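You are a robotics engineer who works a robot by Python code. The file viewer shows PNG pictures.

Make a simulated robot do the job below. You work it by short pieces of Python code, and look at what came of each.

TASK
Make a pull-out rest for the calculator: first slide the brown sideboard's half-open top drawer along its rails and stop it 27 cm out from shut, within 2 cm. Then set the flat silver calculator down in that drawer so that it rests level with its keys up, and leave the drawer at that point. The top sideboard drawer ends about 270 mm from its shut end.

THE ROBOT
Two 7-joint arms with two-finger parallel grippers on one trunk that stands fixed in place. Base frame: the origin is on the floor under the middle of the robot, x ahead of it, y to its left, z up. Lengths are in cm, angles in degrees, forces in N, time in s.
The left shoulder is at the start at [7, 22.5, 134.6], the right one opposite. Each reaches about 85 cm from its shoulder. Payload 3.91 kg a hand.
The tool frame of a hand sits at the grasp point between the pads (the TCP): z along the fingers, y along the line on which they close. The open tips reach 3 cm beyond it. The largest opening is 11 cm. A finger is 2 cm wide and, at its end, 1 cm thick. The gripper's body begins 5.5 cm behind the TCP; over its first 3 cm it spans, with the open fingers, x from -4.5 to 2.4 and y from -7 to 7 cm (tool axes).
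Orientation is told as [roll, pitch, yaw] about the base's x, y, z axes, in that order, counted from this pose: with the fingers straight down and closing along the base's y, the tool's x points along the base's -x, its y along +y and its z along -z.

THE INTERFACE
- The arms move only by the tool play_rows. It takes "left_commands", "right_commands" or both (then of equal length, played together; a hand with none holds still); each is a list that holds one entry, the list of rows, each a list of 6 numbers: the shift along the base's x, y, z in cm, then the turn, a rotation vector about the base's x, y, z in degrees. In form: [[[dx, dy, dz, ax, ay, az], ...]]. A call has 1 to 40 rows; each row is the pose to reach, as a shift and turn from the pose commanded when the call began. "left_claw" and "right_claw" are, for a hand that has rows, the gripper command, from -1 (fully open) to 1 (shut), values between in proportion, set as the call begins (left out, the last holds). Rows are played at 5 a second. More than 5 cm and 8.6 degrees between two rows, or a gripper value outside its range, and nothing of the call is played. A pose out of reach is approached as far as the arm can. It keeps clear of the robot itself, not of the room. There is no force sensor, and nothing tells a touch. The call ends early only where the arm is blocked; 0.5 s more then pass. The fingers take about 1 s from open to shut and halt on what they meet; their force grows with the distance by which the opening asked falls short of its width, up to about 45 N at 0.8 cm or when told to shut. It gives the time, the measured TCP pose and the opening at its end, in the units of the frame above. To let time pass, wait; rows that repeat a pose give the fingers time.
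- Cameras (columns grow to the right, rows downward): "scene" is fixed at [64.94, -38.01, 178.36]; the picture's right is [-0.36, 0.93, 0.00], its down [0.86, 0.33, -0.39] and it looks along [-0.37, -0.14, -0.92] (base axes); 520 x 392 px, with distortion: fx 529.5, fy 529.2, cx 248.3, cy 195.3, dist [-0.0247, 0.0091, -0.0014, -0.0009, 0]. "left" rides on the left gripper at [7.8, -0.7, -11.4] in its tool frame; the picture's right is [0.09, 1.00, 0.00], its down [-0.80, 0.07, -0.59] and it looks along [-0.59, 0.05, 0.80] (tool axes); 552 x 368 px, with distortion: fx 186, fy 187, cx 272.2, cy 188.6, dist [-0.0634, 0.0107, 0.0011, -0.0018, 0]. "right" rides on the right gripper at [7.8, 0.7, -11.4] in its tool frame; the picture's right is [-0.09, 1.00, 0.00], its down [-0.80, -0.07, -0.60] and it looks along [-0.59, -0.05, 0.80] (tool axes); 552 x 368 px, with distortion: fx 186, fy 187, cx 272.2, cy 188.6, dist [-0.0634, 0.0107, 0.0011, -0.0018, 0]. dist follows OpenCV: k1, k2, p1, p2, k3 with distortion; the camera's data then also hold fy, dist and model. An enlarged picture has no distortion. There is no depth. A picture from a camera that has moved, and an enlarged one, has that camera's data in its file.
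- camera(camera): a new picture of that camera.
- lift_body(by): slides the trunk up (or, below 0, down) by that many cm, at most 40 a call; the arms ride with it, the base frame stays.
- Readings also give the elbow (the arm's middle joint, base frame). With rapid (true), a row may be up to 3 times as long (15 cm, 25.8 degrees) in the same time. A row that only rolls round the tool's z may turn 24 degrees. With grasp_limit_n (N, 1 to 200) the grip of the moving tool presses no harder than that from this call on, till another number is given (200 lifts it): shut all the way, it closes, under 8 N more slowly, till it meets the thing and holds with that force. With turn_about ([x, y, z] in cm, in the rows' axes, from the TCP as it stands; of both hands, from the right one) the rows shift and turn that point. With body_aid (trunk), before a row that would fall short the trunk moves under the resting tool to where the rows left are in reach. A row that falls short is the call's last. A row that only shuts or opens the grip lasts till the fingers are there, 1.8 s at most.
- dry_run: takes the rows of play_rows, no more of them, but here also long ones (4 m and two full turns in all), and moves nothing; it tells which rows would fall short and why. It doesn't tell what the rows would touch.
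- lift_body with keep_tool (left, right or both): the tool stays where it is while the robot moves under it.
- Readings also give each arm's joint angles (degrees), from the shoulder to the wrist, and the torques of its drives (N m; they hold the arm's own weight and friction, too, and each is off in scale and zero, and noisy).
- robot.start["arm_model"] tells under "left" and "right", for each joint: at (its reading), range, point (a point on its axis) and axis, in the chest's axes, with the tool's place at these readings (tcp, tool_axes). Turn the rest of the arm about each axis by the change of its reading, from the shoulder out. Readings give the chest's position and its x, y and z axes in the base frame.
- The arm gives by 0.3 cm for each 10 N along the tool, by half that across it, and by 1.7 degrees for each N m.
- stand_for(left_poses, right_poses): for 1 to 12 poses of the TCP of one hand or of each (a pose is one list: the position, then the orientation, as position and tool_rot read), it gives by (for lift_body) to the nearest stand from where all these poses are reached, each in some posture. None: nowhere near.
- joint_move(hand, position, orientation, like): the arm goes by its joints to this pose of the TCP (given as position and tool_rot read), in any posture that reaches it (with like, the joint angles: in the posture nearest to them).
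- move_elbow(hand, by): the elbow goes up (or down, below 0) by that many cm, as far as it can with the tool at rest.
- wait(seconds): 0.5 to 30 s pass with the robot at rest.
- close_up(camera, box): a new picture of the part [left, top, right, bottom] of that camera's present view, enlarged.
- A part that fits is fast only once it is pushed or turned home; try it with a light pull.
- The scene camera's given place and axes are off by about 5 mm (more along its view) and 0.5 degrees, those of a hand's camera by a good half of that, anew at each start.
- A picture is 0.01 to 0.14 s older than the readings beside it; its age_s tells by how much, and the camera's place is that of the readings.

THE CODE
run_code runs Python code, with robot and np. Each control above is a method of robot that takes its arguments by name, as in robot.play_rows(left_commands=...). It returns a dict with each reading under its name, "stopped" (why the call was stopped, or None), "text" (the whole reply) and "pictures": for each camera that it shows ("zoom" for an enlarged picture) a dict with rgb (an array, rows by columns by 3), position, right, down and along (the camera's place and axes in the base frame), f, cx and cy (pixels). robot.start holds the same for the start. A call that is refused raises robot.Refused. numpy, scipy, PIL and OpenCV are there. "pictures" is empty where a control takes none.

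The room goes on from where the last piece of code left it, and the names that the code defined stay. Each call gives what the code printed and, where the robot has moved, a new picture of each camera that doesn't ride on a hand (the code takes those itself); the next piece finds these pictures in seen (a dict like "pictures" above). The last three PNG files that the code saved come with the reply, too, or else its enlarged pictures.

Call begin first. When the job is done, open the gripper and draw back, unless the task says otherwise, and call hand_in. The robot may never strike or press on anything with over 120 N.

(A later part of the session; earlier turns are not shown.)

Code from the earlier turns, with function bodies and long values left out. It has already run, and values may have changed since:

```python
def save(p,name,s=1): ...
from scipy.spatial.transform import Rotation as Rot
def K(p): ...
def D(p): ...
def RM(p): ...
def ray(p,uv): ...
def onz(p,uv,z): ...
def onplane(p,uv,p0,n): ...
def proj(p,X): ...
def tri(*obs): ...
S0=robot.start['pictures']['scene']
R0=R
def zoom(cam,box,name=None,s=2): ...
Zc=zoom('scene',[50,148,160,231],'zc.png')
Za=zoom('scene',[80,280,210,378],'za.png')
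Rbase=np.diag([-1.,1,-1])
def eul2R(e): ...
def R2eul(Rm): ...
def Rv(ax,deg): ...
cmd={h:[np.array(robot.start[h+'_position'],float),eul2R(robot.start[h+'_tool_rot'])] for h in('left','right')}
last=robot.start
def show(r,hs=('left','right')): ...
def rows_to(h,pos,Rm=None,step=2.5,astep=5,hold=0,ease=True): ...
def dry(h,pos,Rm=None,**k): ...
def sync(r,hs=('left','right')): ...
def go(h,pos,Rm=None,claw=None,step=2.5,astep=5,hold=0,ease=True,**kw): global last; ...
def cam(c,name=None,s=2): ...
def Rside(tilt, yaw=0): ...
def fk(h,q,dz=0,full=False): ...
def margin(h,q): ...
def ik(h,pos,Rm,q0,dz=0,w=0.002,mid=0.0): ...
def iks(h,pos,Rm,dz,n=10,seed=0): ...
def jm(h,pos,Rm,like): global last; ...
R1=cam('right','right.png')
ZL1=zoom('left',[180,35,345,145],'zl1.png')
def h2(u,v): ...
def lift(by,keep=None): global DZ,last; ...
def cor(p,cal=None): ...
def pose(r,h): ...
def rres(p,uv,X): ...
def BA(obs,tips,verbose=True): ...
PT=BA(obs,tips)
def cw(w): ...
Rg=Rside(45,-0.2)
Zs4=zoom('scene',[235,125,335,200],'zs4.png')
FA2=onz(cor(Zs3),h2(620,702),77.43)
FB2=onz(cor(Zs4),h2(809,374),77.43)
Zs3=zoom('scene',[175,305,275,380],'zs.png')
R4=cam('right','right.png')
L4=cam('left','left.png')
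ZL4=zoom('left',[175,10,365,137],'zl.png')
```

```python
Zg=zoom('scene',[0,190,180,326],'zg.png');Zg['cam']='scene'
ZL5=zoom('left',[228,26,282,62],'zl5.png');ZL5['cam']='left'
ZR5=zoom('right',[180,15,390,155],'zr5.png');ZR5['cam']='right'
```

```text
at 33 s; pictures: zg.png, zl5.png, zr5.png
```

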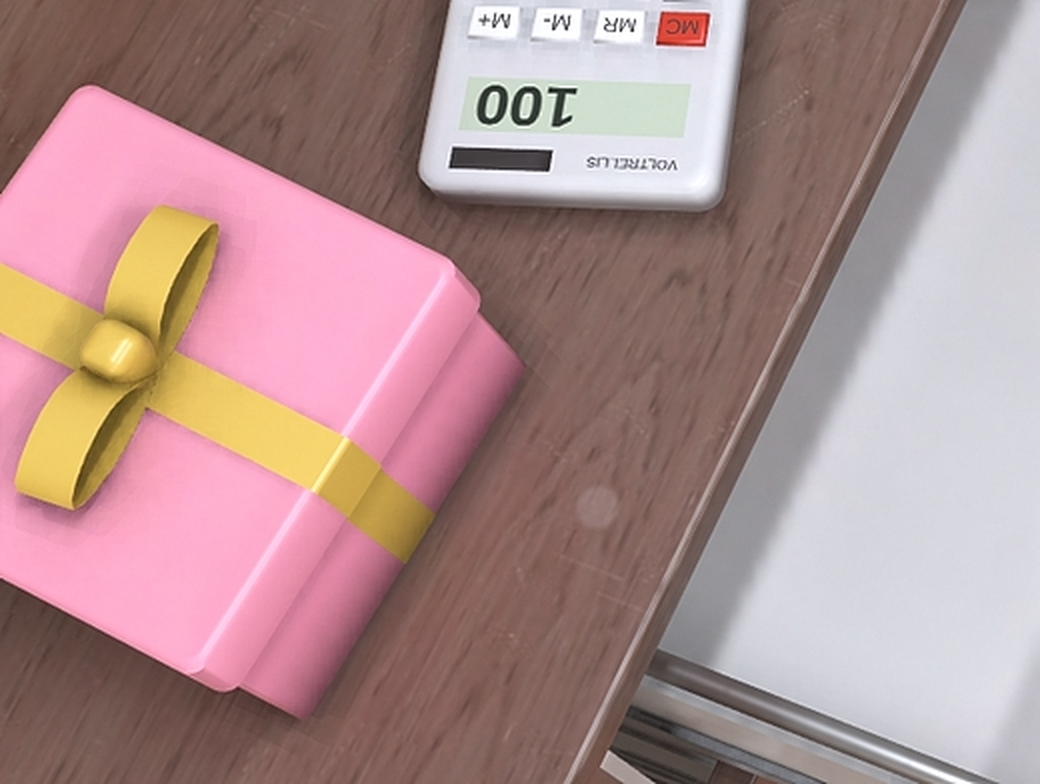

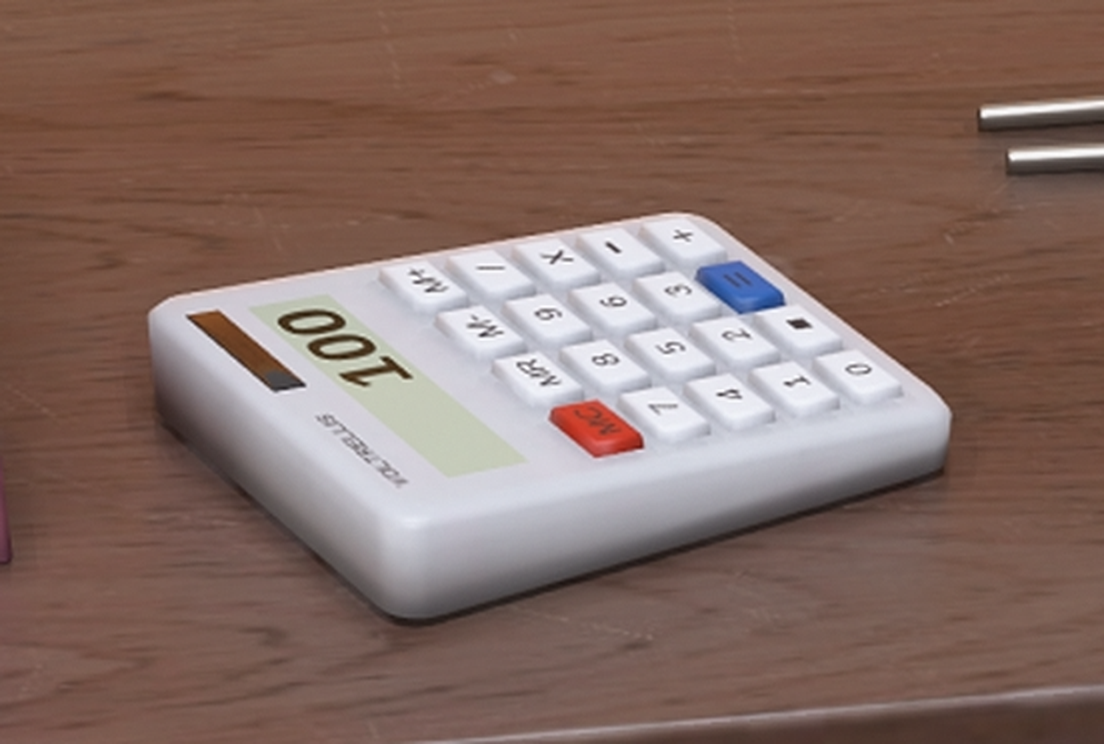

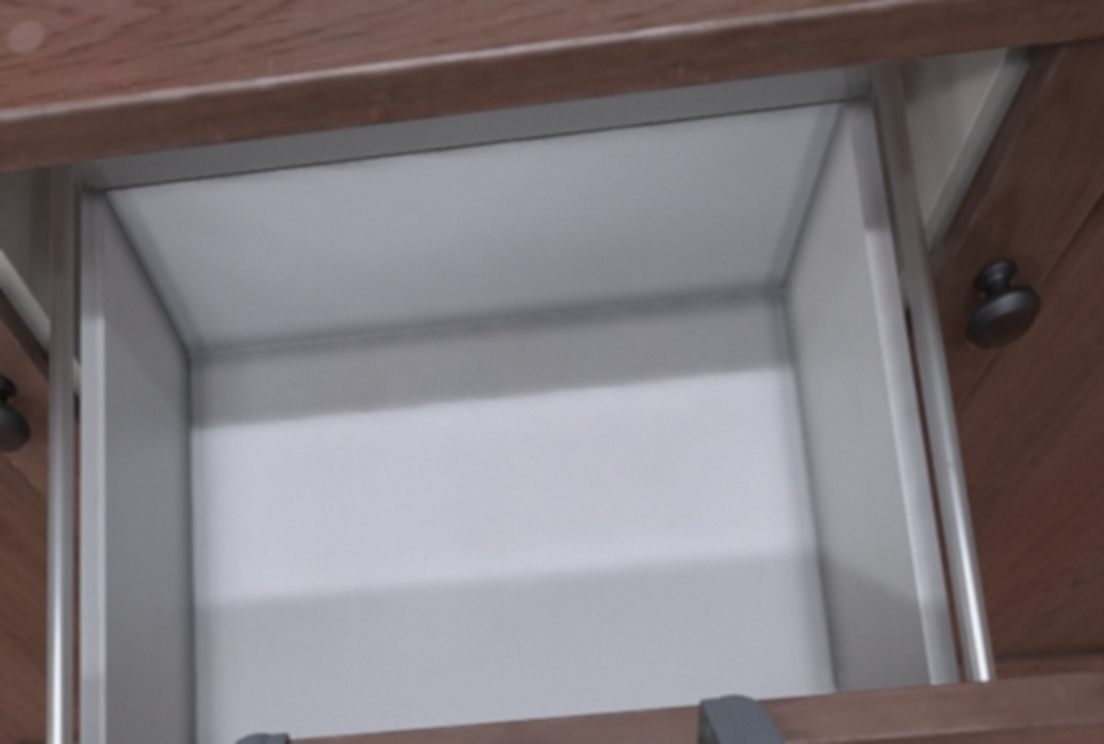

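```python
def T(*o): 
    X,e=tri(*[(cor(p),h2(*uv)) for p,uv in o]);return X,e
new={
'lcd1':[(Zc,(290,521)),(ZL5,(328,294))],
'lcd2':[(Zc,(656,535)),(ZL5,(527,461))],
'lcd3':[(Zc,(644,622)),(ZL5,(446,477))],
'lcd4':[(Zc,(274,609)),(ZL5,(250,306))],
'dot':[(Zc,(586,151)),(ZL5,(799,324))],
'plus':[(Zc,(385,147)),(ZL5,(683,236))],
'zero':[(Zc,(686,155)),(ZL5,(858,369))],
'minus':[(Zc,(371,223)),(ZL5,(613,248))],
'sol1':[(Zc,(257,672)),(ZL5,(187,316))],
'sol2':[(Zc,(429,643)),(ZL5,(306,386))],
'spot':[(Zg,(598,507)),(ZL4,(272,313)),(ZR5,(24,35)),(ZL1,(254,60))],
'gb1':[(Zg,(526,366)),(ZL4,(309,273))],
'gb2':[(Zg,(306,719)),(ZL4,(115,277))],
'gt1':[(Zg,(452,268)),(ZL4,(293,96))],
'gt2':[(Zg,(193,668)),(ZL4,(62,96))],
'dfB':[(ZR5,(784,289)),(ZL4,(657,502))],
'dtB':[(ZR5,(841,102)),],
}
for k,o in new.items():
    if len(o)>1: print(k,*T(*o))
```

```text
lcd1 [ 39.47 -81.22  81.65] [0.08 0.08]
lcd2 [ 37.1  -74.05  81.69] [0.06 0.06]
lcd3 [ 38.95 -73.39  81.81] [0.07 0.07]
lcd4 [ 41.31 -80.56  81.79] [0.04 0.04]
dot [ 29.61 -79.4   81.43] [0.06 0.06]
plus [ 31.03 -83.43  81.42] [0.06 0.06]
zero [ 28.93 -77.36  81.45] [0.05 0.05]
minus [ 32.78 -82.84  81.52] [0.08 0.08]
sol1 [ 42.69 -80.23  81.82] [0.07 0.07]
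sol2 [ 40.89 -77.28  81.77] [0.07 0.07]
spot [ 51.06 -70.95  79.88] [0.14 0.   0.15 0.02]
gb1 [ 47.61 -75.37  80.  ] [0.07 0.07]
gb2 [ 60.45 -76.55  80.01] [0.12 0.12]
gt1 [ 47.3  -75.11  89.72] [0.07 0.07]
gt2 [ 60.65 -76.47  89.57] [0.09 0.09]
dfB [ 17.   -76.17  58.18] [0.05 0.05]
at 33 s; pictures: none, as the robot has not moved
```

```python
l=[T(*new['lcd%d'%i])[0] for i in(1,2,3,4)]
wv=(l[1]-l[0]+l[2]-l[3]);wv[2]=0;wv/=np.linalg.norm(wv);lv=np.array([wv[1],-wv[0],0]);c0=np.mean(l,0)
print(wv,lv,np.degrees(np.arctan2(lv[1],lv[0])),c0)
def loc(X): return np.array([(X-c0)@lv,(X-c0)@wv,X[2]]).round(2)
for nm,uv,z in [('far side key end',(308,130),81),('far side disp',(211,670),81.5),('near key end',(781,150),80.3),('near disp',(712,700),80.3),('key end',(550,91),81),('disp end',(470,737),80.3)]:
    print(nm,loc(onz(cor(Zc),h2(*uv),z)))
for uv in [(470,607),(900,484),(300,547)]: print('L',loc(onz(cor(ZL5),h2(*uv),80.1)))
for uv in [(92,86),(452,268)]: X=onz(cor(Zg),h2(*uv),89.7);print('box',X,loc(X))
for uv in [(945,30),(585,760)]: print('edge',onz(cor(Zg),h2(*uv),79.9))
print('floor A',onz(cor(ZR5),h2(190,357),58.2))
print('inner front',onz(cor(Zs4),h2(567,680),71),onz(cor(Zs3),h2(578,452),58.2))
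print('ribbon',onz(cor(S0),(148,117),81.7),onz(cor(S0),(168,128),81.7))
```

```text
[-0.31  0.95  0.  ] [0.95 0.31 0.  ] 18.31794048266184 [ 39.21 -77.3   81.73]
far side key end [-10.29  -5.07  81.  ]
far side disp [ 2.2 -4.9 81.5]
near key end [-10.58   4.9   80.3 ]
near disp [ 2.01  5.04 80.3 ]
key end [-11.43  -0.04  81.  ]
disp end [ 3.01  0.2  80.3 ]
L [ 1.37  5.09 80.1 ]
L [-9.61  5.03 80.1 ]
L [ 3.26  1.63 80.1 ]
box [ 45.88 -88.27  89.7 ] [  2.88 -12.5   89.7 ]
box [ 47.23 -75.12  89.7 ] [ 8.3  -0.45 89.7 ]
edge [ 31.56 -67.38  79.9 ]
edge [ 58.38 -67.78  79.9 ]
floor A [ 53.19 -75.86  58.2 ]
inner front [ 17.81 -44.92  71.  ] [ 52.2  -45.66  58.2 ]
ribbon [ 17.19 -77.07  81.7 ] [ 18.12 -72.13  81.7 ]
at 33 s; pictures: none, as the robot has not moved
```

```python
def Rdown(yaw,lean=0): return Rv([0,0,1],yaw)@Rv([0,1,0],lean)@Rbase
PK=c0-3.8*lv;PK[2]=83.25;print(PK)
PL=np.array([35,-56.3,61.5])
print(robot.stand_for(right_poses=[list(PK)+[0,0,18.3],list(PK+[0,0,10])+[0,0,18.3]])['text'])
print(robot.stand_for(right_poses=[list(PK)+[0,0,18.3],list(PK+[0,0,6])+[0,0,18.3],list(PL)+[0,0,0],list(PL+[0,0,28])+[0,0,0]])['text'])
for dz in(-10,-15,-20,-25,-30):
    for nm,pos,Rm in[('pick',PK,Rdown(18.3)),('over',PK+[0,0,8],Rdown(18.3)),('mid',PL+[0,0,28],Rdown(0)),('place',PL,Rdown(0))]:
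        for q in iks('right',pos,Rm,dz,n=8):
            P=fk('right',q,dz,True)[2]
            if margin('right',q).min()>5: print(dz,nm,q.round(0),'m',margin('right',q).min().round(0),'el',P[3].round(0),'j5',P[4].round(0))
```

```text
[ 35.6  -78.5   83.25]
by: None
by: None
-10 over [ 37.  51.  47.  32. -12. -92. -71.] m 23.0 el [ 19. -47. 111.] j5 [ 31. -73. 110.]
-10 mid [-37.  85.  25.  88. -78.  -4.  85.] m 6.0 el [  7. -53. 122.] j5 [ 35. -57. 116.]
-10 mid [-20. 110. -19.  94. -49.  16. 100.] m 35.0 el [ 12. -51. 133.] j5 [ 35. -54. 116.]
-10 mid [117.  22. 130.  95.  38.  21. 152.] m 17.0 el [ 32. -35. 136.] j5 [ 33. -55. 116.]
-10 place [  8.  32.  22.  37. -43. -50.   7.] m 35.0 el [ 13. -39. 100.] j5 [ 29. -57.  85.]
-10 place [ 37.  54. -88.  39. -39.  11.  80.] m 37.0 el [ 19. -46. 109.] j5 [ 35. -55.  88.]
-10 place [ 10.  18.  45.  46. -13. -65. -35.] m 41.0 el [ 13. -33.  97.] j5 [ 29. -52.  84.]
-15 pick [ 38.  50.  44.  27.  -0. -87. -81.] m 25.0 el [ 19. -47. 106.] j5 [ 32. -72. 103.]
-15 over [ 41.  56.  47.  30. -37. -97. -49.] m 18.0 el [ 18. -48. 109.] j5 [ 29. -75. 109.]
-15 mid [-10. 116. -25.  97. -52.  21. 101.] m 31.0 el [ 11. -50. 131.] j5 [ 34. -54. 116.]
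-15 mid [126.  20. 127.  99.  36.  26. 150.] m 20.0 el [ 30. -34. 135.] j5 [ 32. -55. 115.]
-15 place [  3.  26.  37.  54. -49. -65.   5.] m 35.0 el [ 10. -37.  93.] j5 [ 28. -57.  84.]
-15 place [ 39.  65. -86.  56. -43.   6.  82.] m 41.0 el [ 16. -49. 108.] j5 [ 35. -56.  88.]
-15 place [  8.  12.  49.  62.  -9. -76. -41.] m 35.0 el [ 12. -30.  91.] j5 [ 30. -52.  82.]
-20 pick [ 38.  53.  48.  31. -26. -94. -59.] m 21.0 el [ 18. -47. 102.] j5 [ 30. -74. 102.]
-20 over [  49.   59.   46.   29.  -46. -102.  -42.] m 13.0 el [ 19. -49. 106.] j5 [ 29. -76. 109.]
-20 over [-52. 122. -30.  43.  -8.  67.  92.] m 14.0 el [ 20. -48. 123.] j5 [ 33. -72. 113.]
-20 over [121.  59. 139.  36.  35.  66. 128.] m 8.0 el [ 20. -49. 121.] j5 [ 30. -75. 113.]
-20 mid [ -4. 121. -27.  99. -55.  26. 101.] m 26.0 el [ 10. -49. 129.] j5 [ 34. -53. 115.]
-20 mid [135.  17. 125. 102.  34.  33. 147.] m 22.0 el [ 28. -33. 134.] j5 [ 32. -54. 115.]
-20 place [  6.  63. -22.  62. -63. -17.  65.] m 21.0 el [ 10. -49. 100.] j5 [ 34. -58.  88.]
-20 place [ 43.  73. -85.  67. -48.   3.  84.] m 36.0 el [ 14. -51. 107.] j5 [ 35. -56.  88.]
-20 place [  5.  18.  50.  67. -49. -81.  -4.] m 34.0 el [ 11. -33.  87.] j5 [ 28. -56.  82.]
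-25 pick [ 44.  57.  47.  29. -41. -99. -45.] m 16.0 el [ 19. -49. 100.] j5 [ 29. -75. 101.]
-25 pick [-58. 121. -26.  41.  -6.  65.  94.] m 8.0 el [ 20. -49. 116.] j5 [ 33. -72. 105.]
-25 over [  56.   59.   44.   31.  -45. -109.  -43.] m 6.0 el [ 20. -49. 103.] j5 [ 29. -76. 108.]
-25 over [-45. 126. -36.  43.  -8.  71.  92.] m 21.0 el [ 20. -48. 120.] j5 [ 33. -72. 113.]
-25 over [130.  57. 134.  36.  35.  71. 128.] m 13.0 el [ 20. -48. 118.] j5 [ 30. -75. 113.]
-25 mid [  0. 126. -26. 100. -58.  32. 100.] m 21.0 el [  9. -47. 127.] j5 [ 34. -52. 115.]
-25 mid [140.  13. 120. 103.  37.  38. 149.] m 23.0 el [ 27. -31. 131.] j5 [ 31. -54. 114.]
-25 place [ 29.  79. -61.  75. -57.  -1.  82.] m 27.0 el [ 11. -52. 104.] j5 [ 35. -56.  88.]
-25 place [  68.   80. -110.   77.  -49.    5.   89.] m 35.0 el [ 13. -52. 106.] j5 [ 35. -56.  88.]
-25 place [ 92.  25. 140.  78.  40.  10. 162.] m 7.0 el [ 34. -36. 109.] j5 [ 34. -56.  88.]
-25 place [ 10.  12.  40.  77.  49. -93. -91.] m 22.0 el [ 14. -30.  81.] j5 [ 35. -49.  80.]
-25 place [ 10.  12.  59.  77. -49. -93. -10.] m 22.0 el [ 13. -30.  81.] j5 [ 28. -55.  80.]
-30 pick [  53.   59.   45.   29.  -47. -105.  -41.] m 10.0 el [ 19. -49.  97.] j5 [ 29. -76. 100.]
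-30 pick [-49. 124. -33.  43.  -8.  68.  92.] m 17.0 el [ 20. -48. 114.] j5 [ 33. -72. 105.]
-30 pick [125.  58. 137.  36.  35.  68. 129.] m 10.0 el [ 20. -49. 112.] j5 [ 30. -75. 105.]
-30 over [-43. 126. -48.  38.  28.  77. 122.] m 21.0 el [ 19. -48. 116.] j5 [ 30. -74. 112.]
-30 over [137.  55. 132.  36.  32.  77. 126.] m 15.0 el [ 19. -48. 115.] j5 [ 30. -74. 112.]
-30 mid [  2. 132. -25.  99. -61.  38.  98.] m 15.0 el [  8. -46. 124.] j5 [ 34. -52. 114.]
-30 mid [145.  10. 117. 102.  40.  45. 150.] m 22.0 el [ 25. -29. 128.] j5 [ 30. -54. 114.]
-30 place [ 57.  86. -88.  82. -60.   2.  87.] m 24.0 el [ 11. -52. 102.] j5 [ 35. -56.  88.]
-30 place [-51. 111.  -3.  87. -34.  16. 105.] m 15.0 el [ 17. -51. 110.] j5 [ 34. -54.  88.]
-30 place [102.  24. 136.  86.  40.  14. 158.] m 11.0 el [ 34. -36. 109.] j5 [ 33. -56.  88.]
-30 place [   7.   10.   48.   89.    7. -101.  -55.] m 14.0 el [ 12. -29.  76.] j5 [ 31. -50.  79.]
at 33 s; pictures: scene
```

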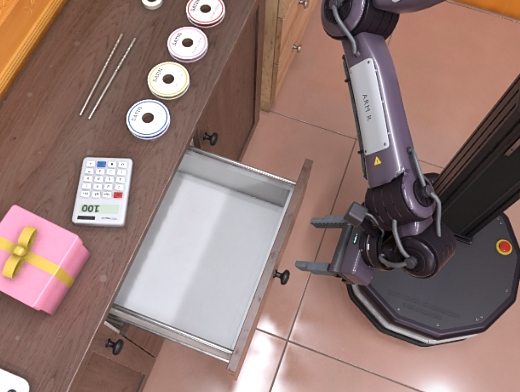

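```python
print(DZ,cmd['right'][0])
RP=Rdown(18.3)
def path_rows(h,way,step=4,astep=7):
    p0,Rc=cmd[h];rows=[];pp,Rp=p0,Rc
    for pos,Rm in way:
        pos=np.array(pos,float);rv=Rot.from_matrix(Rm@Rp.T).as_rotvec()
        n=int(max(1,np.ceil(np.linalg.norm(pos-pp)/step),np.ceil(np.degrees(np.linalg.norm(rv))/astep)))
        for s in np.arange(1,n+1)/n:
            Rs=Rot.from_rotvec(rv*s).as_matrix()@Rp
            rows.append(list(map(float,np.r_[pp+(pos-pp)*s-p0,np.degrees(Rot.from_matrix(Rs@Rc.T).as_rotvec())])))
        pp,Rp=pos,Rm
    return rows
def drypath(h,way,**k):
    rows=path_rows(h,way,**k);print(len(rows),robot.dry_run(**{h+'_commands':[rows]})['text'])
for dz in(-15,-20,-25):
    o=np.array([0,0,DZ-dz])
    print(dz);drypath('right',[([35,-58,100],RP),(PK+[0,0,7]+o,RP),(PK+o,RP)])
```

```text
5.949999999999989 [ 35.09 -35.6   94.  ]
-15
20 every row is in reach
-20
21 every row is in reach
-25
22 every row is in reach
at 33 s; pictures: scene
```

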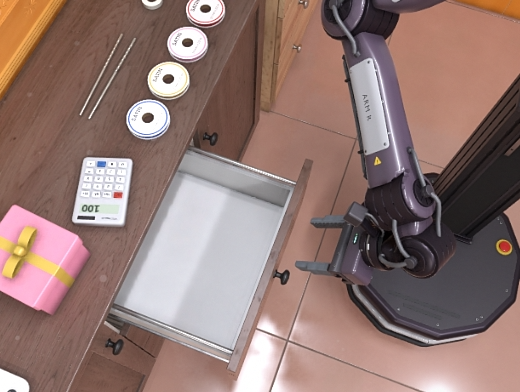

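```python
def gopath(h,way,claw=None,step=4,astep=7,hold=0,**kw):
    global last
    rows=path_rows(h,way,step,astep);rows+=[rows[-1]]*hold
    a={h+'_commands':[rows]}
    if claw is not None:a[h+'_claw']=claw
    r=robot.play_rows(**a,**kw);last=r
    if r['stopped']: sync(r,(h,));print(r['text'])
    else: cmd[h]=[np.array(way[-1][0],float),way[-1][1]]
    show(r,(h,));return r
r=gopath('right',[([35,-58,102],RP),(PK+[0,0,26],RP)],claw=-1,step=3,astep=5,hold=1)
drypath('left',[([55,-8,106],Rside(5,-15))])
```

```text
right [35.7, -78.58, 109.25] [0.1, 0.0, 18.1] w 11.02 q [35.9, 49.9, 47.9, 38.0, -8.3, -96.6, -74.4] el [18.63, -46.38, 126.64] tq [10.74, 14.28, -0.38, 8.24, 0.01, 0.09, 0.12]
t 38.8 stopped None chest [0.6, -0.32, 140.46]
3 every row is in reach
at 39 s; pictures: scene
```

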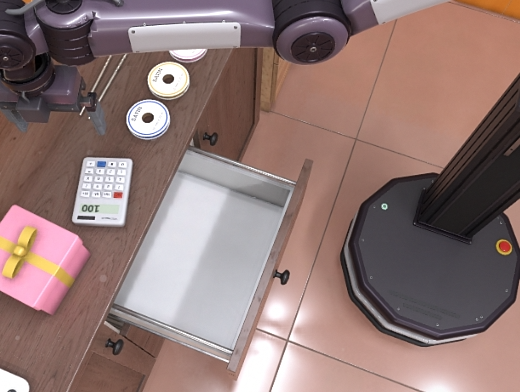

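```python
r=go('left',[55,-8,106],Rside(5,-15))
r=lift(-20)
def zz(c,box,name=None):
    z=zoom(c,box,name);z['cam']=c;return z
def around(c,X,half):
    p=cam(c);p['cam']=c;u,v=proj(cor(p),X);H,W=p['rgb'].shape[:2];hh=half*H/W
    u=min(max(u,half),W-half);v=min(max(v,hh),H-hh)
    return [int(u-half),int(v-hh),int(u+half),int(v+hh)]
ZR6=zz('right',[165,60,385,207],'zr6.png');r6=last
ZL6=zz('left',around('left',PK+[0,0,2],40),'zl6.png')
Zs6=zz('scene',[10,110,170,231],'zs6.png')
```

```text
left [55.02, -7.95, 106.0] [0.8, 84.8, 75.4] w 11.0 q [62.9, 11.7, -98.2, 42.3, -11.4, 70.0, -130.7] el [33.4, 26.72, 126.66] tq [18.73, -1.17, 6.43, 1.37, 1.25, 0.65, -0.07]
t 40.9 stopped None chest [0.59, -0.35, 140.41]
left [54.91, -7.83, 86.24] [0.6, 84.8, 75.3] w 11.0 q [62.6, 10.9, -97.4, 40.7, -13.9, 70.6, -133.1] el [33.68, 26.15, 107.14] tq [17.9, -2.19, 5.6, 1.27, 1.33, 0.82, -0.04]
right [35.65, -78.62, 89.29] [0.1, 0.0, 18.1] w 11.02 q [36.1, 49.9, 47.2, 37.2, -6.0, -95.9, -76.4] el [18.57, -46.33, 106.96] tq [11.08, 14.27, -0.15, 8.35, 0.02, -0.07, 0.13]
t 43.8 stopped None chest [0.42, -0.21, 120.91]
at 44 s; pictures: scene, zr6.png, zl6.png, zs6.png
```

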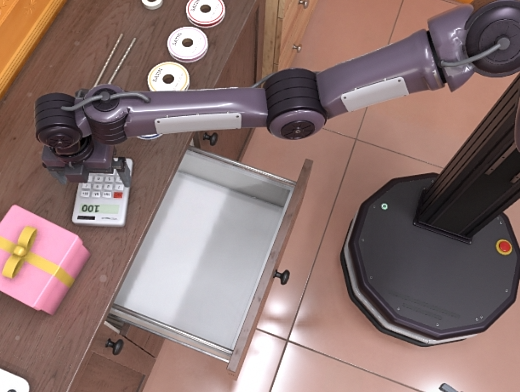

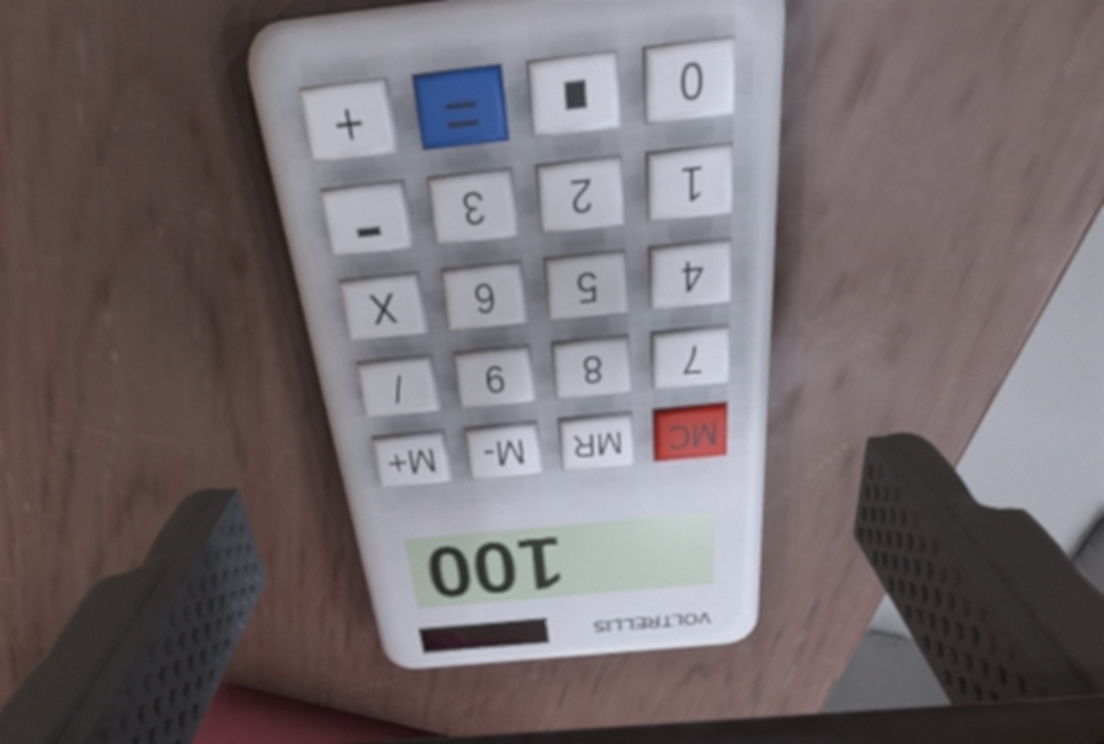

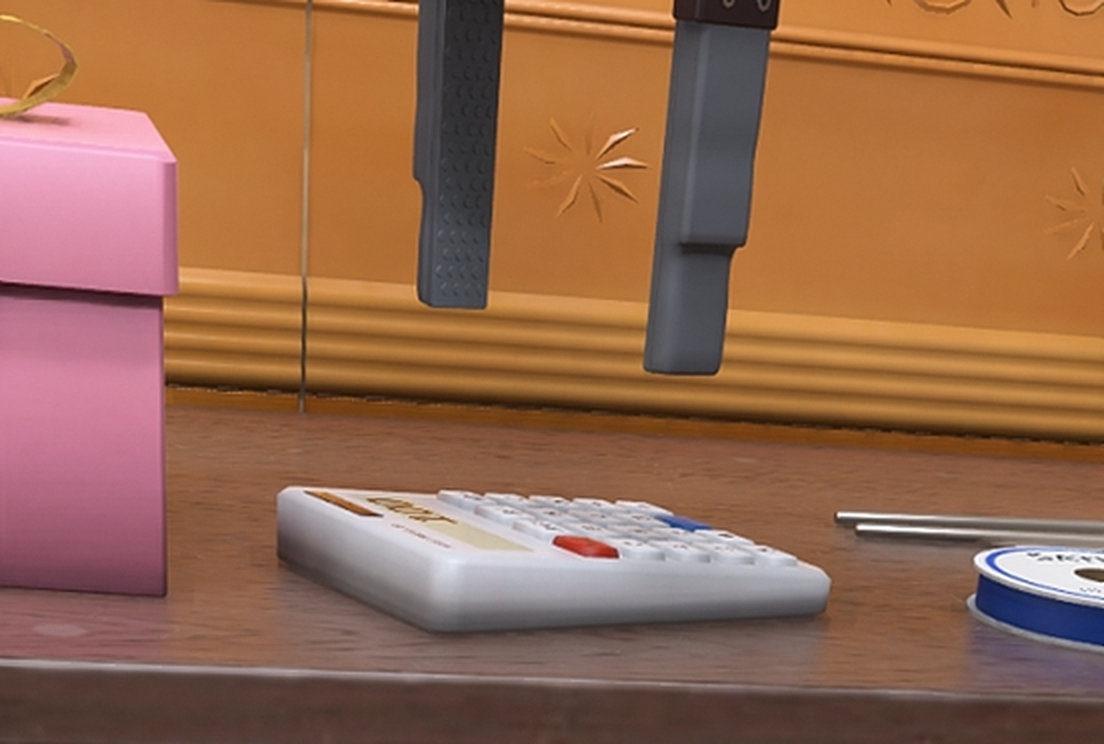

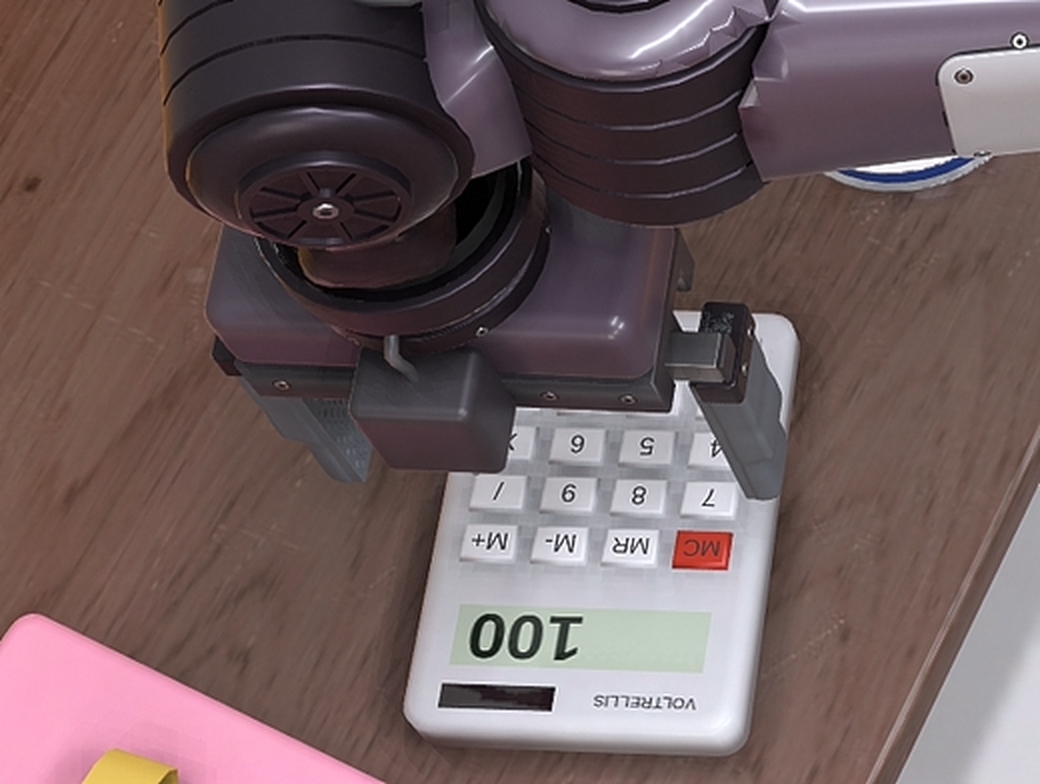

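```python
t,Tm=pose(r6,'right')
def tl(X): return (Tm.T@(X-t)).round(2)
for nm,uv,z in [('-y key',(253,90),80.9),('-y disp',(381,640),81.5),('+y key',(783,30),80.9),('+y disp',(758,610),81.5),('lcd1',(404,538),81.66),('lcd2',(714,514),81.66),('lcd3',(712,583),81.8),('lcd4',(417,607),81.8),('dot',(576,94),81.43),('end',(570,658),81.6)]:
    X=onz(cor(ZR6),h2(*uv),z);print(nm,X,tl(X))
for k,uv in [('lcd1',(404,538)),('lcd2',(714,514)),('lcd3',(712,583)),('lcd4',(417,607)),('dot',(576,94)),('plus',(349,124)),('zero',(692,81))]:
    print(k,*T(*new[k],(ZR6,uv)))
for sx,sy in[(1,-1),(-1,-1),(1,1),(-1,1)]:
    X=t+Tm@[sx*.93,sy*5.51,3];print(sx,sy,proj(cor(ZR6),X)*2+.5,proj(cor(ZL6),X)*2+.5)
print(proj(cor(ZL6),T(*new['lcd2'])[0])*2+.5,proj(cor(ZL6),T(*new['gb1'])[0])*2+.5)
```

```text
-y key [ 31.2  -85.51  80.9 ] [ 6.37 -5.18  8.38]
-y disp [ 42.89 -81.53  81.5 ] [-5.97 -5.03  7.78]
+y key [ 28.07 -76.19  80.9 ] [6.45 4.64 8.4 ]
+y disp [ 39.73 -72.16  81.5 ] [-5.89  4.85  7.8 ]
lcd1 [ 39.6  -81.37  81.66] [-2.9  -3.86  7.62]
lcd2 [ 37.29 -74.29  81.66] [-2.91  3.6   7.64]
lcd3 [ 39.05 -73.72  81.8 ] [-4.76  3.59  7.5 ]
lcd4 [ 41.43 -80.76  81.8 ] [-4.82 -3.84  7.48]
dot [ 29.85 -79.63  81.43] [5.83 0.83 7.86]
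end [ 42.26 -76.53  81.6 ] [-6.93 -0.08  7.69]
lcd1 [ 39.5  -81.29  81.66] [0.13 0.05 0.12]
lcd2 [ 37.14 -74.17  81.65] [0.17 0.03 0.19]
lcd3 [ 38.97 -73.56  81.72] [0.18 0.   0.18]
lcd4 [ 41.34 -80.66  81.77] [0.12 0.03 0.13]
dot [ 29.67 -79.51  81.39] [0.18 0.04 0.21]
plus [ 31.1  -83.5   81.44] [0.16 0.06 0.2 ]
zero [ 28.99 -77.5   81.37] [0.17 0.05 0.22]
1 -1 [241.82 484.13] [485.24 311.52]
-1 -1 [269.8  574.42] [432.75 310.05]
1 1 [880.59 432.56] [695.6  374.52]
-1 1 [865.62 529.52] [640.53 373.72]
[536.58 558.32] [162.74 599.61]
at 44 s; pictures: none, as the robot has not moved
```

```python
print(cmd['right'][0])
PK2=np.array([35.6,-78.5,83.25])
r=go('right',PK2+[0,0,1.9],RP,step=1,hold=2)
ZR7=zz('right',[165,60,385,207],'zr6.png');r7=last
ZL7=zz('left',around('left',PK+[0,0,0],40),'zl6.png')
Zs7=zz('scene',[40,140,160,231],'zs6.png')
```

```text
[ 35.6  -78.5   89.25]
right [35.59, -78.6, 85.07] [0.1, 0.0, 18.1] w 11.02 q [35.7, 50.0, 47.0, 30.9, -5.9, -89.4, -76.2] el [18.67, -46.39, 106.7] tq [10.86, 14.1, -0.35, 8.11, -0.11, -0.03, 0.11]
t 46.1 stopped None chest [0.45, -0.21, 120.91]
at 46 s; pictures: scene, zr6.png, zl6.png, zs6.png
```

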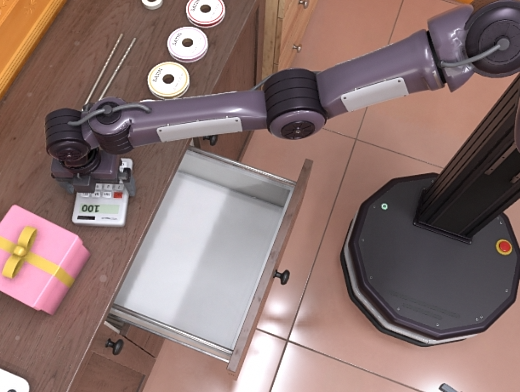

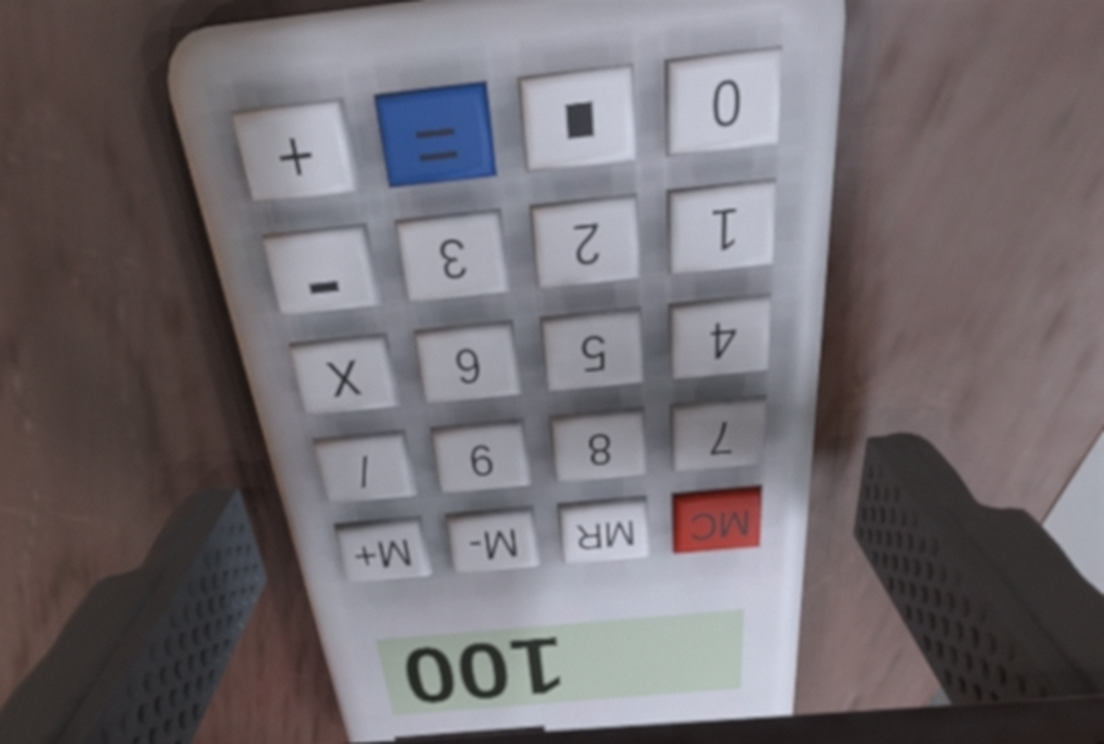

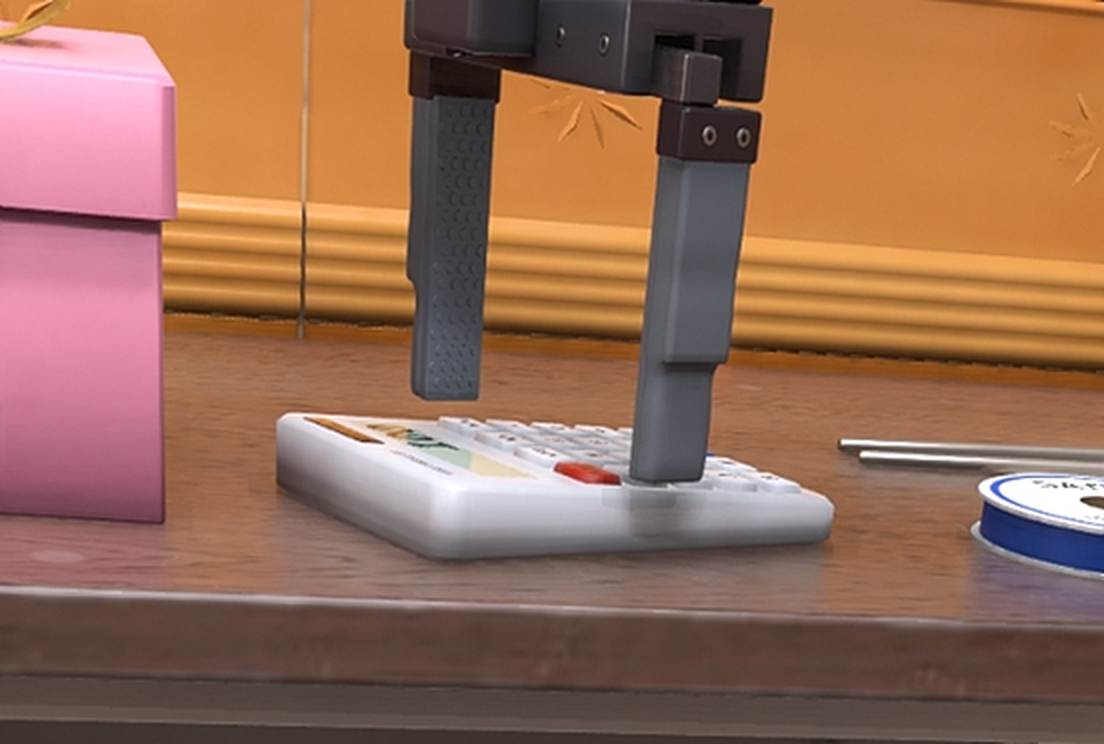

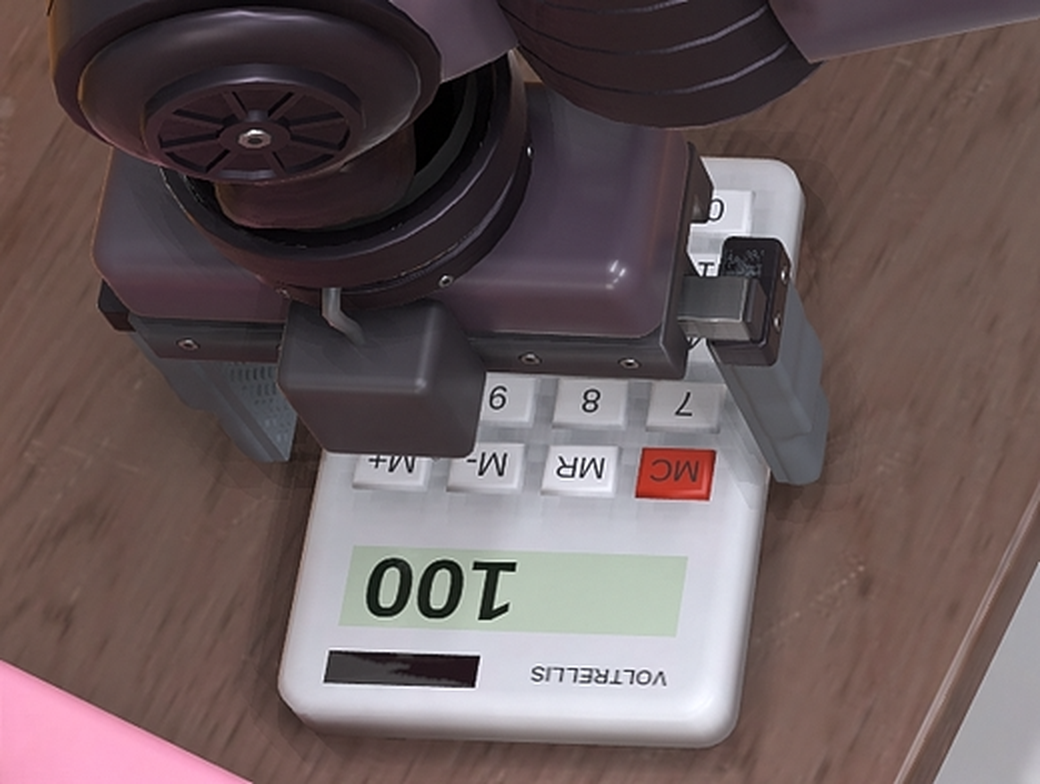

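```python
r=go('right',[35.6,-78.54,83.28],RP,step=0.5,hold=2)
ZR8=zz('right',[165,60,385,207],'zr6.png')
ZL8=zz('left',around('left',PK+[0,0,0],32),'zl6.png')
```

```text
right [35.69, -78.51, 83.32] [0.1, 0.0, 18.1] w 11.02 q [36.6, 50.6, 45.8, 26.4, -5.7, -85.7, -76.2] el [18.62, -46.53, 107.55] tq [11.8, 14.66, -0.48, 7.76, 0.08, 0.08, 0.13]
t 47.5 stopped None chest [0.45, -0.21, 120.91]
at 48 s; pictures: scene, zr6.png, zl6.png
```

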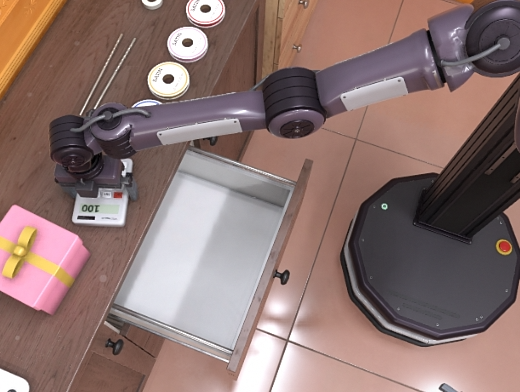

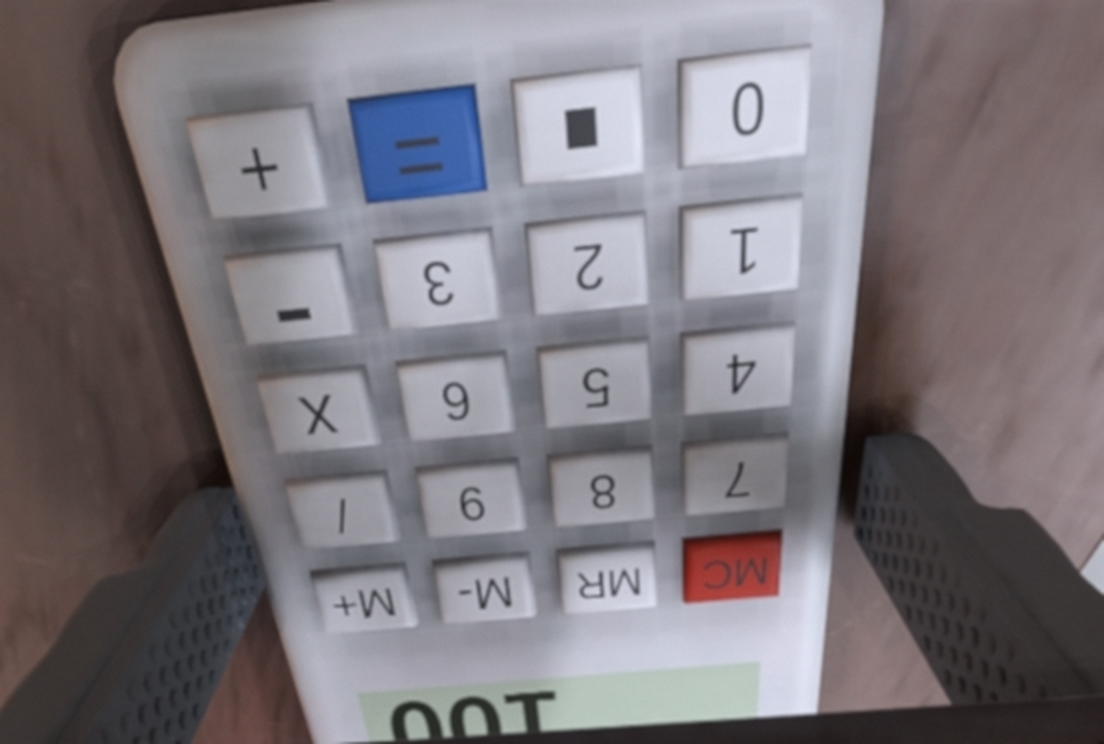

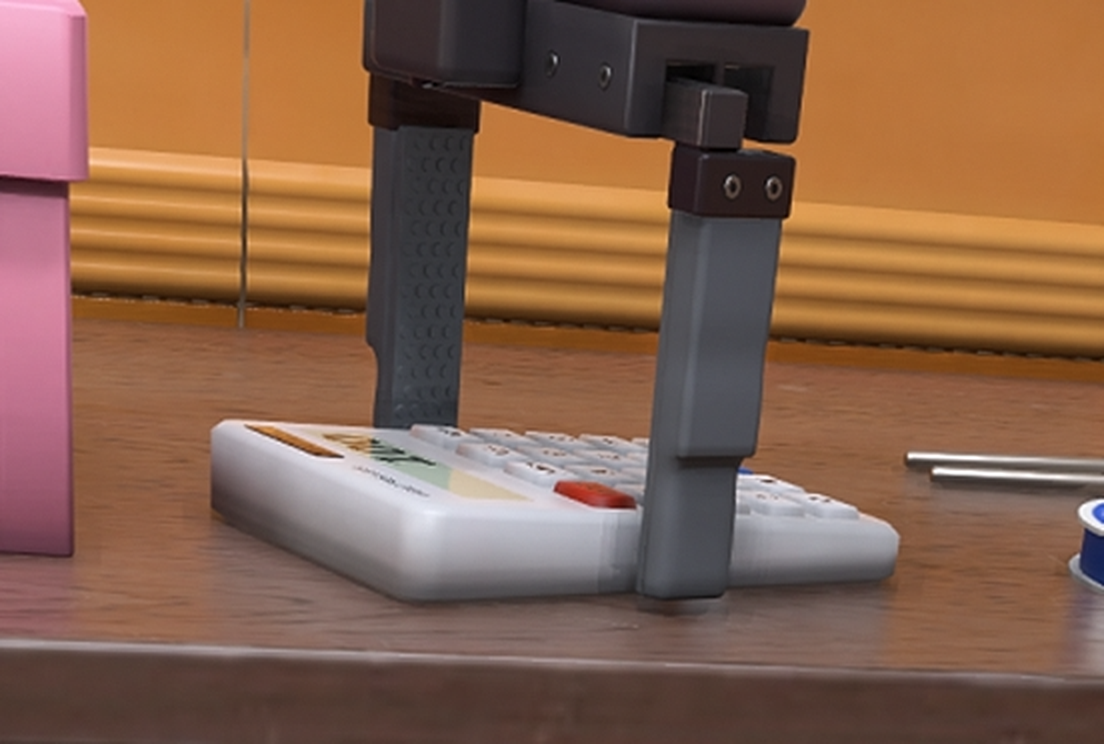

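```python
r=go('right',cmd['right'][0],RP,claw=1,hold=7,grasp_limit_n=25)
zgrip=r['right_position'][2]
ZR9=zz('right',[165,60,385,207],'zr9.png')
r=go('right',cmd['right'][0]+[0,0,2.5],RP,step=0.6,hold=1)
ZR10=zz('right',[165,60,385,207],'zr6.png');r10=r
ZL10=zz('left',around('left',PK+[0,0,0],32),'zl6.png')
```

```text
right [35.57, -78.53, 83.37] [0.0, 0.1, 18.2] w 9.93 q [36.0, 50.2, 46.2, 27.4, -5.8, -85.9, -76.1] el [18.66, -46.45, 106.91] tq [10.68, 14.08, -0.11, 7.06, -0.04, -0.04, 0.04]
t 50.0 stopped None chest [0.44, -0.17, 120.91]
right [35.65, -78.35, 85.82] [0.1, 0.2, 18.2] w 9.93 q [34.6, 49.2, 47.7, 33.7, -6.6, -91.0, -75.5] el [18.72, -45.84, 106.83] tq [12.42, 15.76, -0.61, 8.64, -0.05, 0.03, 0.12]
t 51.3 stopped None chest [0.45, -0.23, 120.9]
at 51 s; pictures: scene, zr9.png, zr6.png, zl6.png
```

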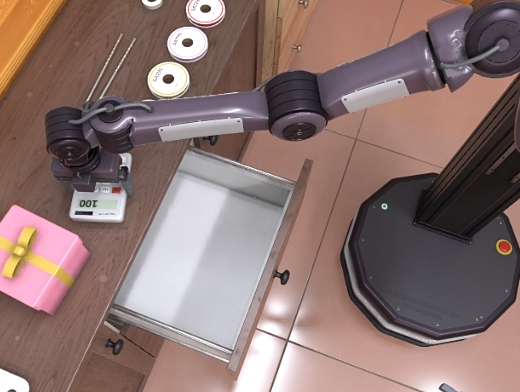

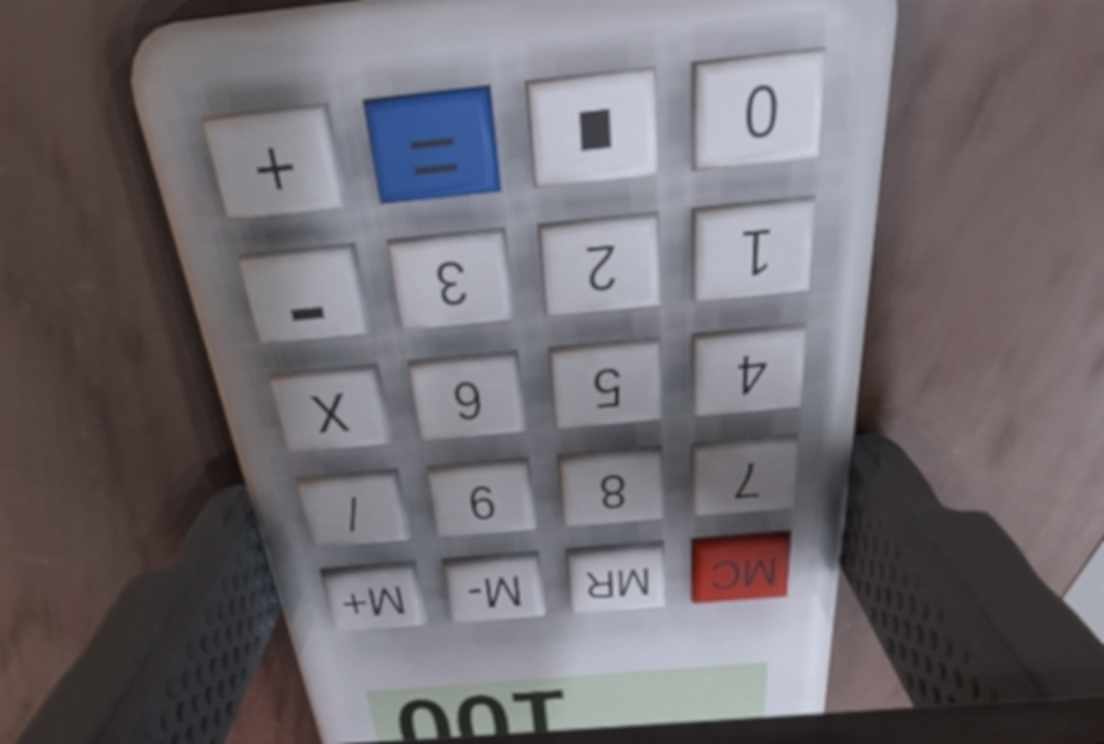

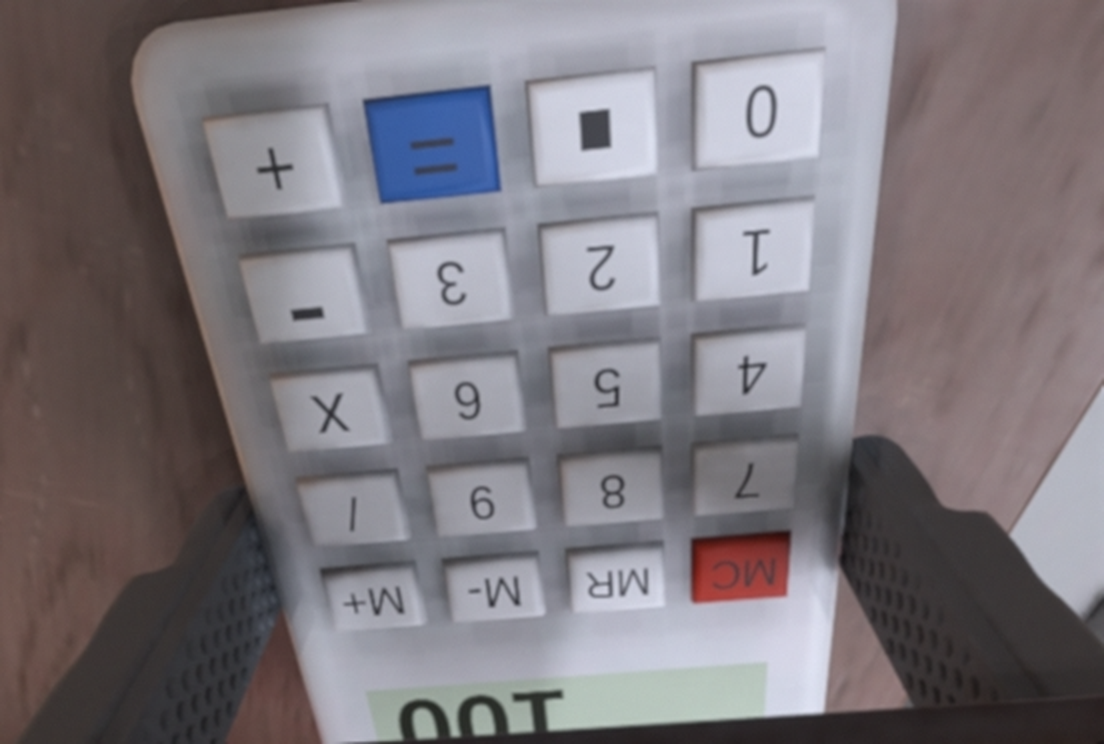

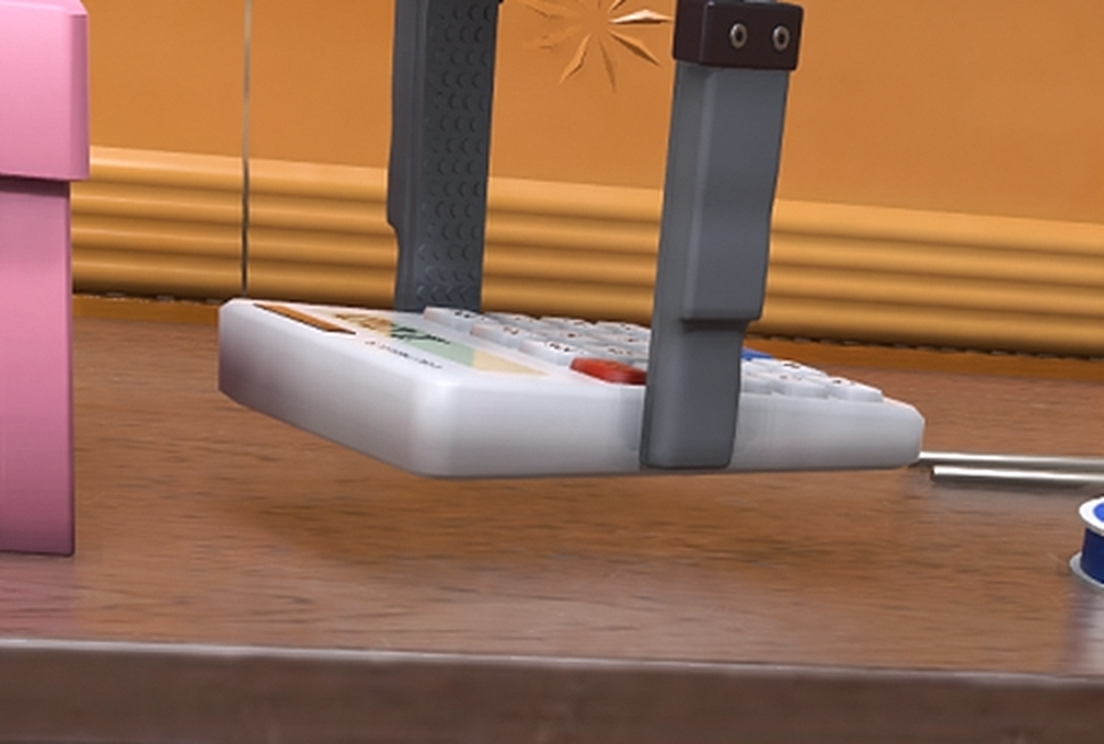

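```python
r=lift(3)
RD=Rdown(0)
drypath('right',[([35.4,-66,87.5],Rdown(10)),([35.4,-56.3,86],RD),([35.4,-56.3,61.2],RD)])
```

```text
left [54.94, -8.04, 89.21] [1.6, 84.7, 76.2] w 11.0 q [63.1, 11.8, -99.6, 42.5, -7.4, 70.1, -127.4] el [33.54, 26.65, 109.7] tq [18.91, -0.67, 6.68, 1.23, 1.19, 0.55, -0.14]
right [35.71, -78.45, 88.74] [0.1, 0.2, 18.2] w 9.93 q [34.8, 49.3, 47.7, 34.1, -7.3, -91.5, -74.9] el [18.99, -46.09, 109.09] tq [11.97, 15.49, -0.29, 8.9, -0.04, -0.07, 0.17]
t 52.4 stopped None chest [0.45, -0.34, 123.49]
14 every row is in reach
at 52 s; pictures: scene
```

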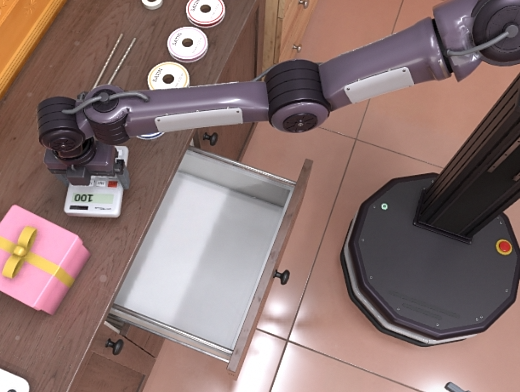

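```python
r=gopath('right',[([35.4,-66,87.5],Rdown(10)),([35.4,-56.3,86],RD)],step=1.5,astep=3,hold=1)
R11=cam('right','right.png');R11['cam']='right'
L11=cam('left');L11['cam']='left'
ZL11=zz('left',around('left',[35,-56,88],110),'zl6.png')
```

```text
right [35.34, -56.16, 86.16] [0.1, 0.3, 0.1] w 9.93 q [8.5, 11.3, 48.1, 96.0, 2.9, -110.1, -52.0] el [12.62, -29.81, 94.85] tq [10.63, 9.56, -0.06, 8.25, -0.06, 0.08, 0.09]
t 56.7 stopped None chest [0.42, -0.2, 123.38]
at 57 s; pictures: scene, right.png, zl6.png
```

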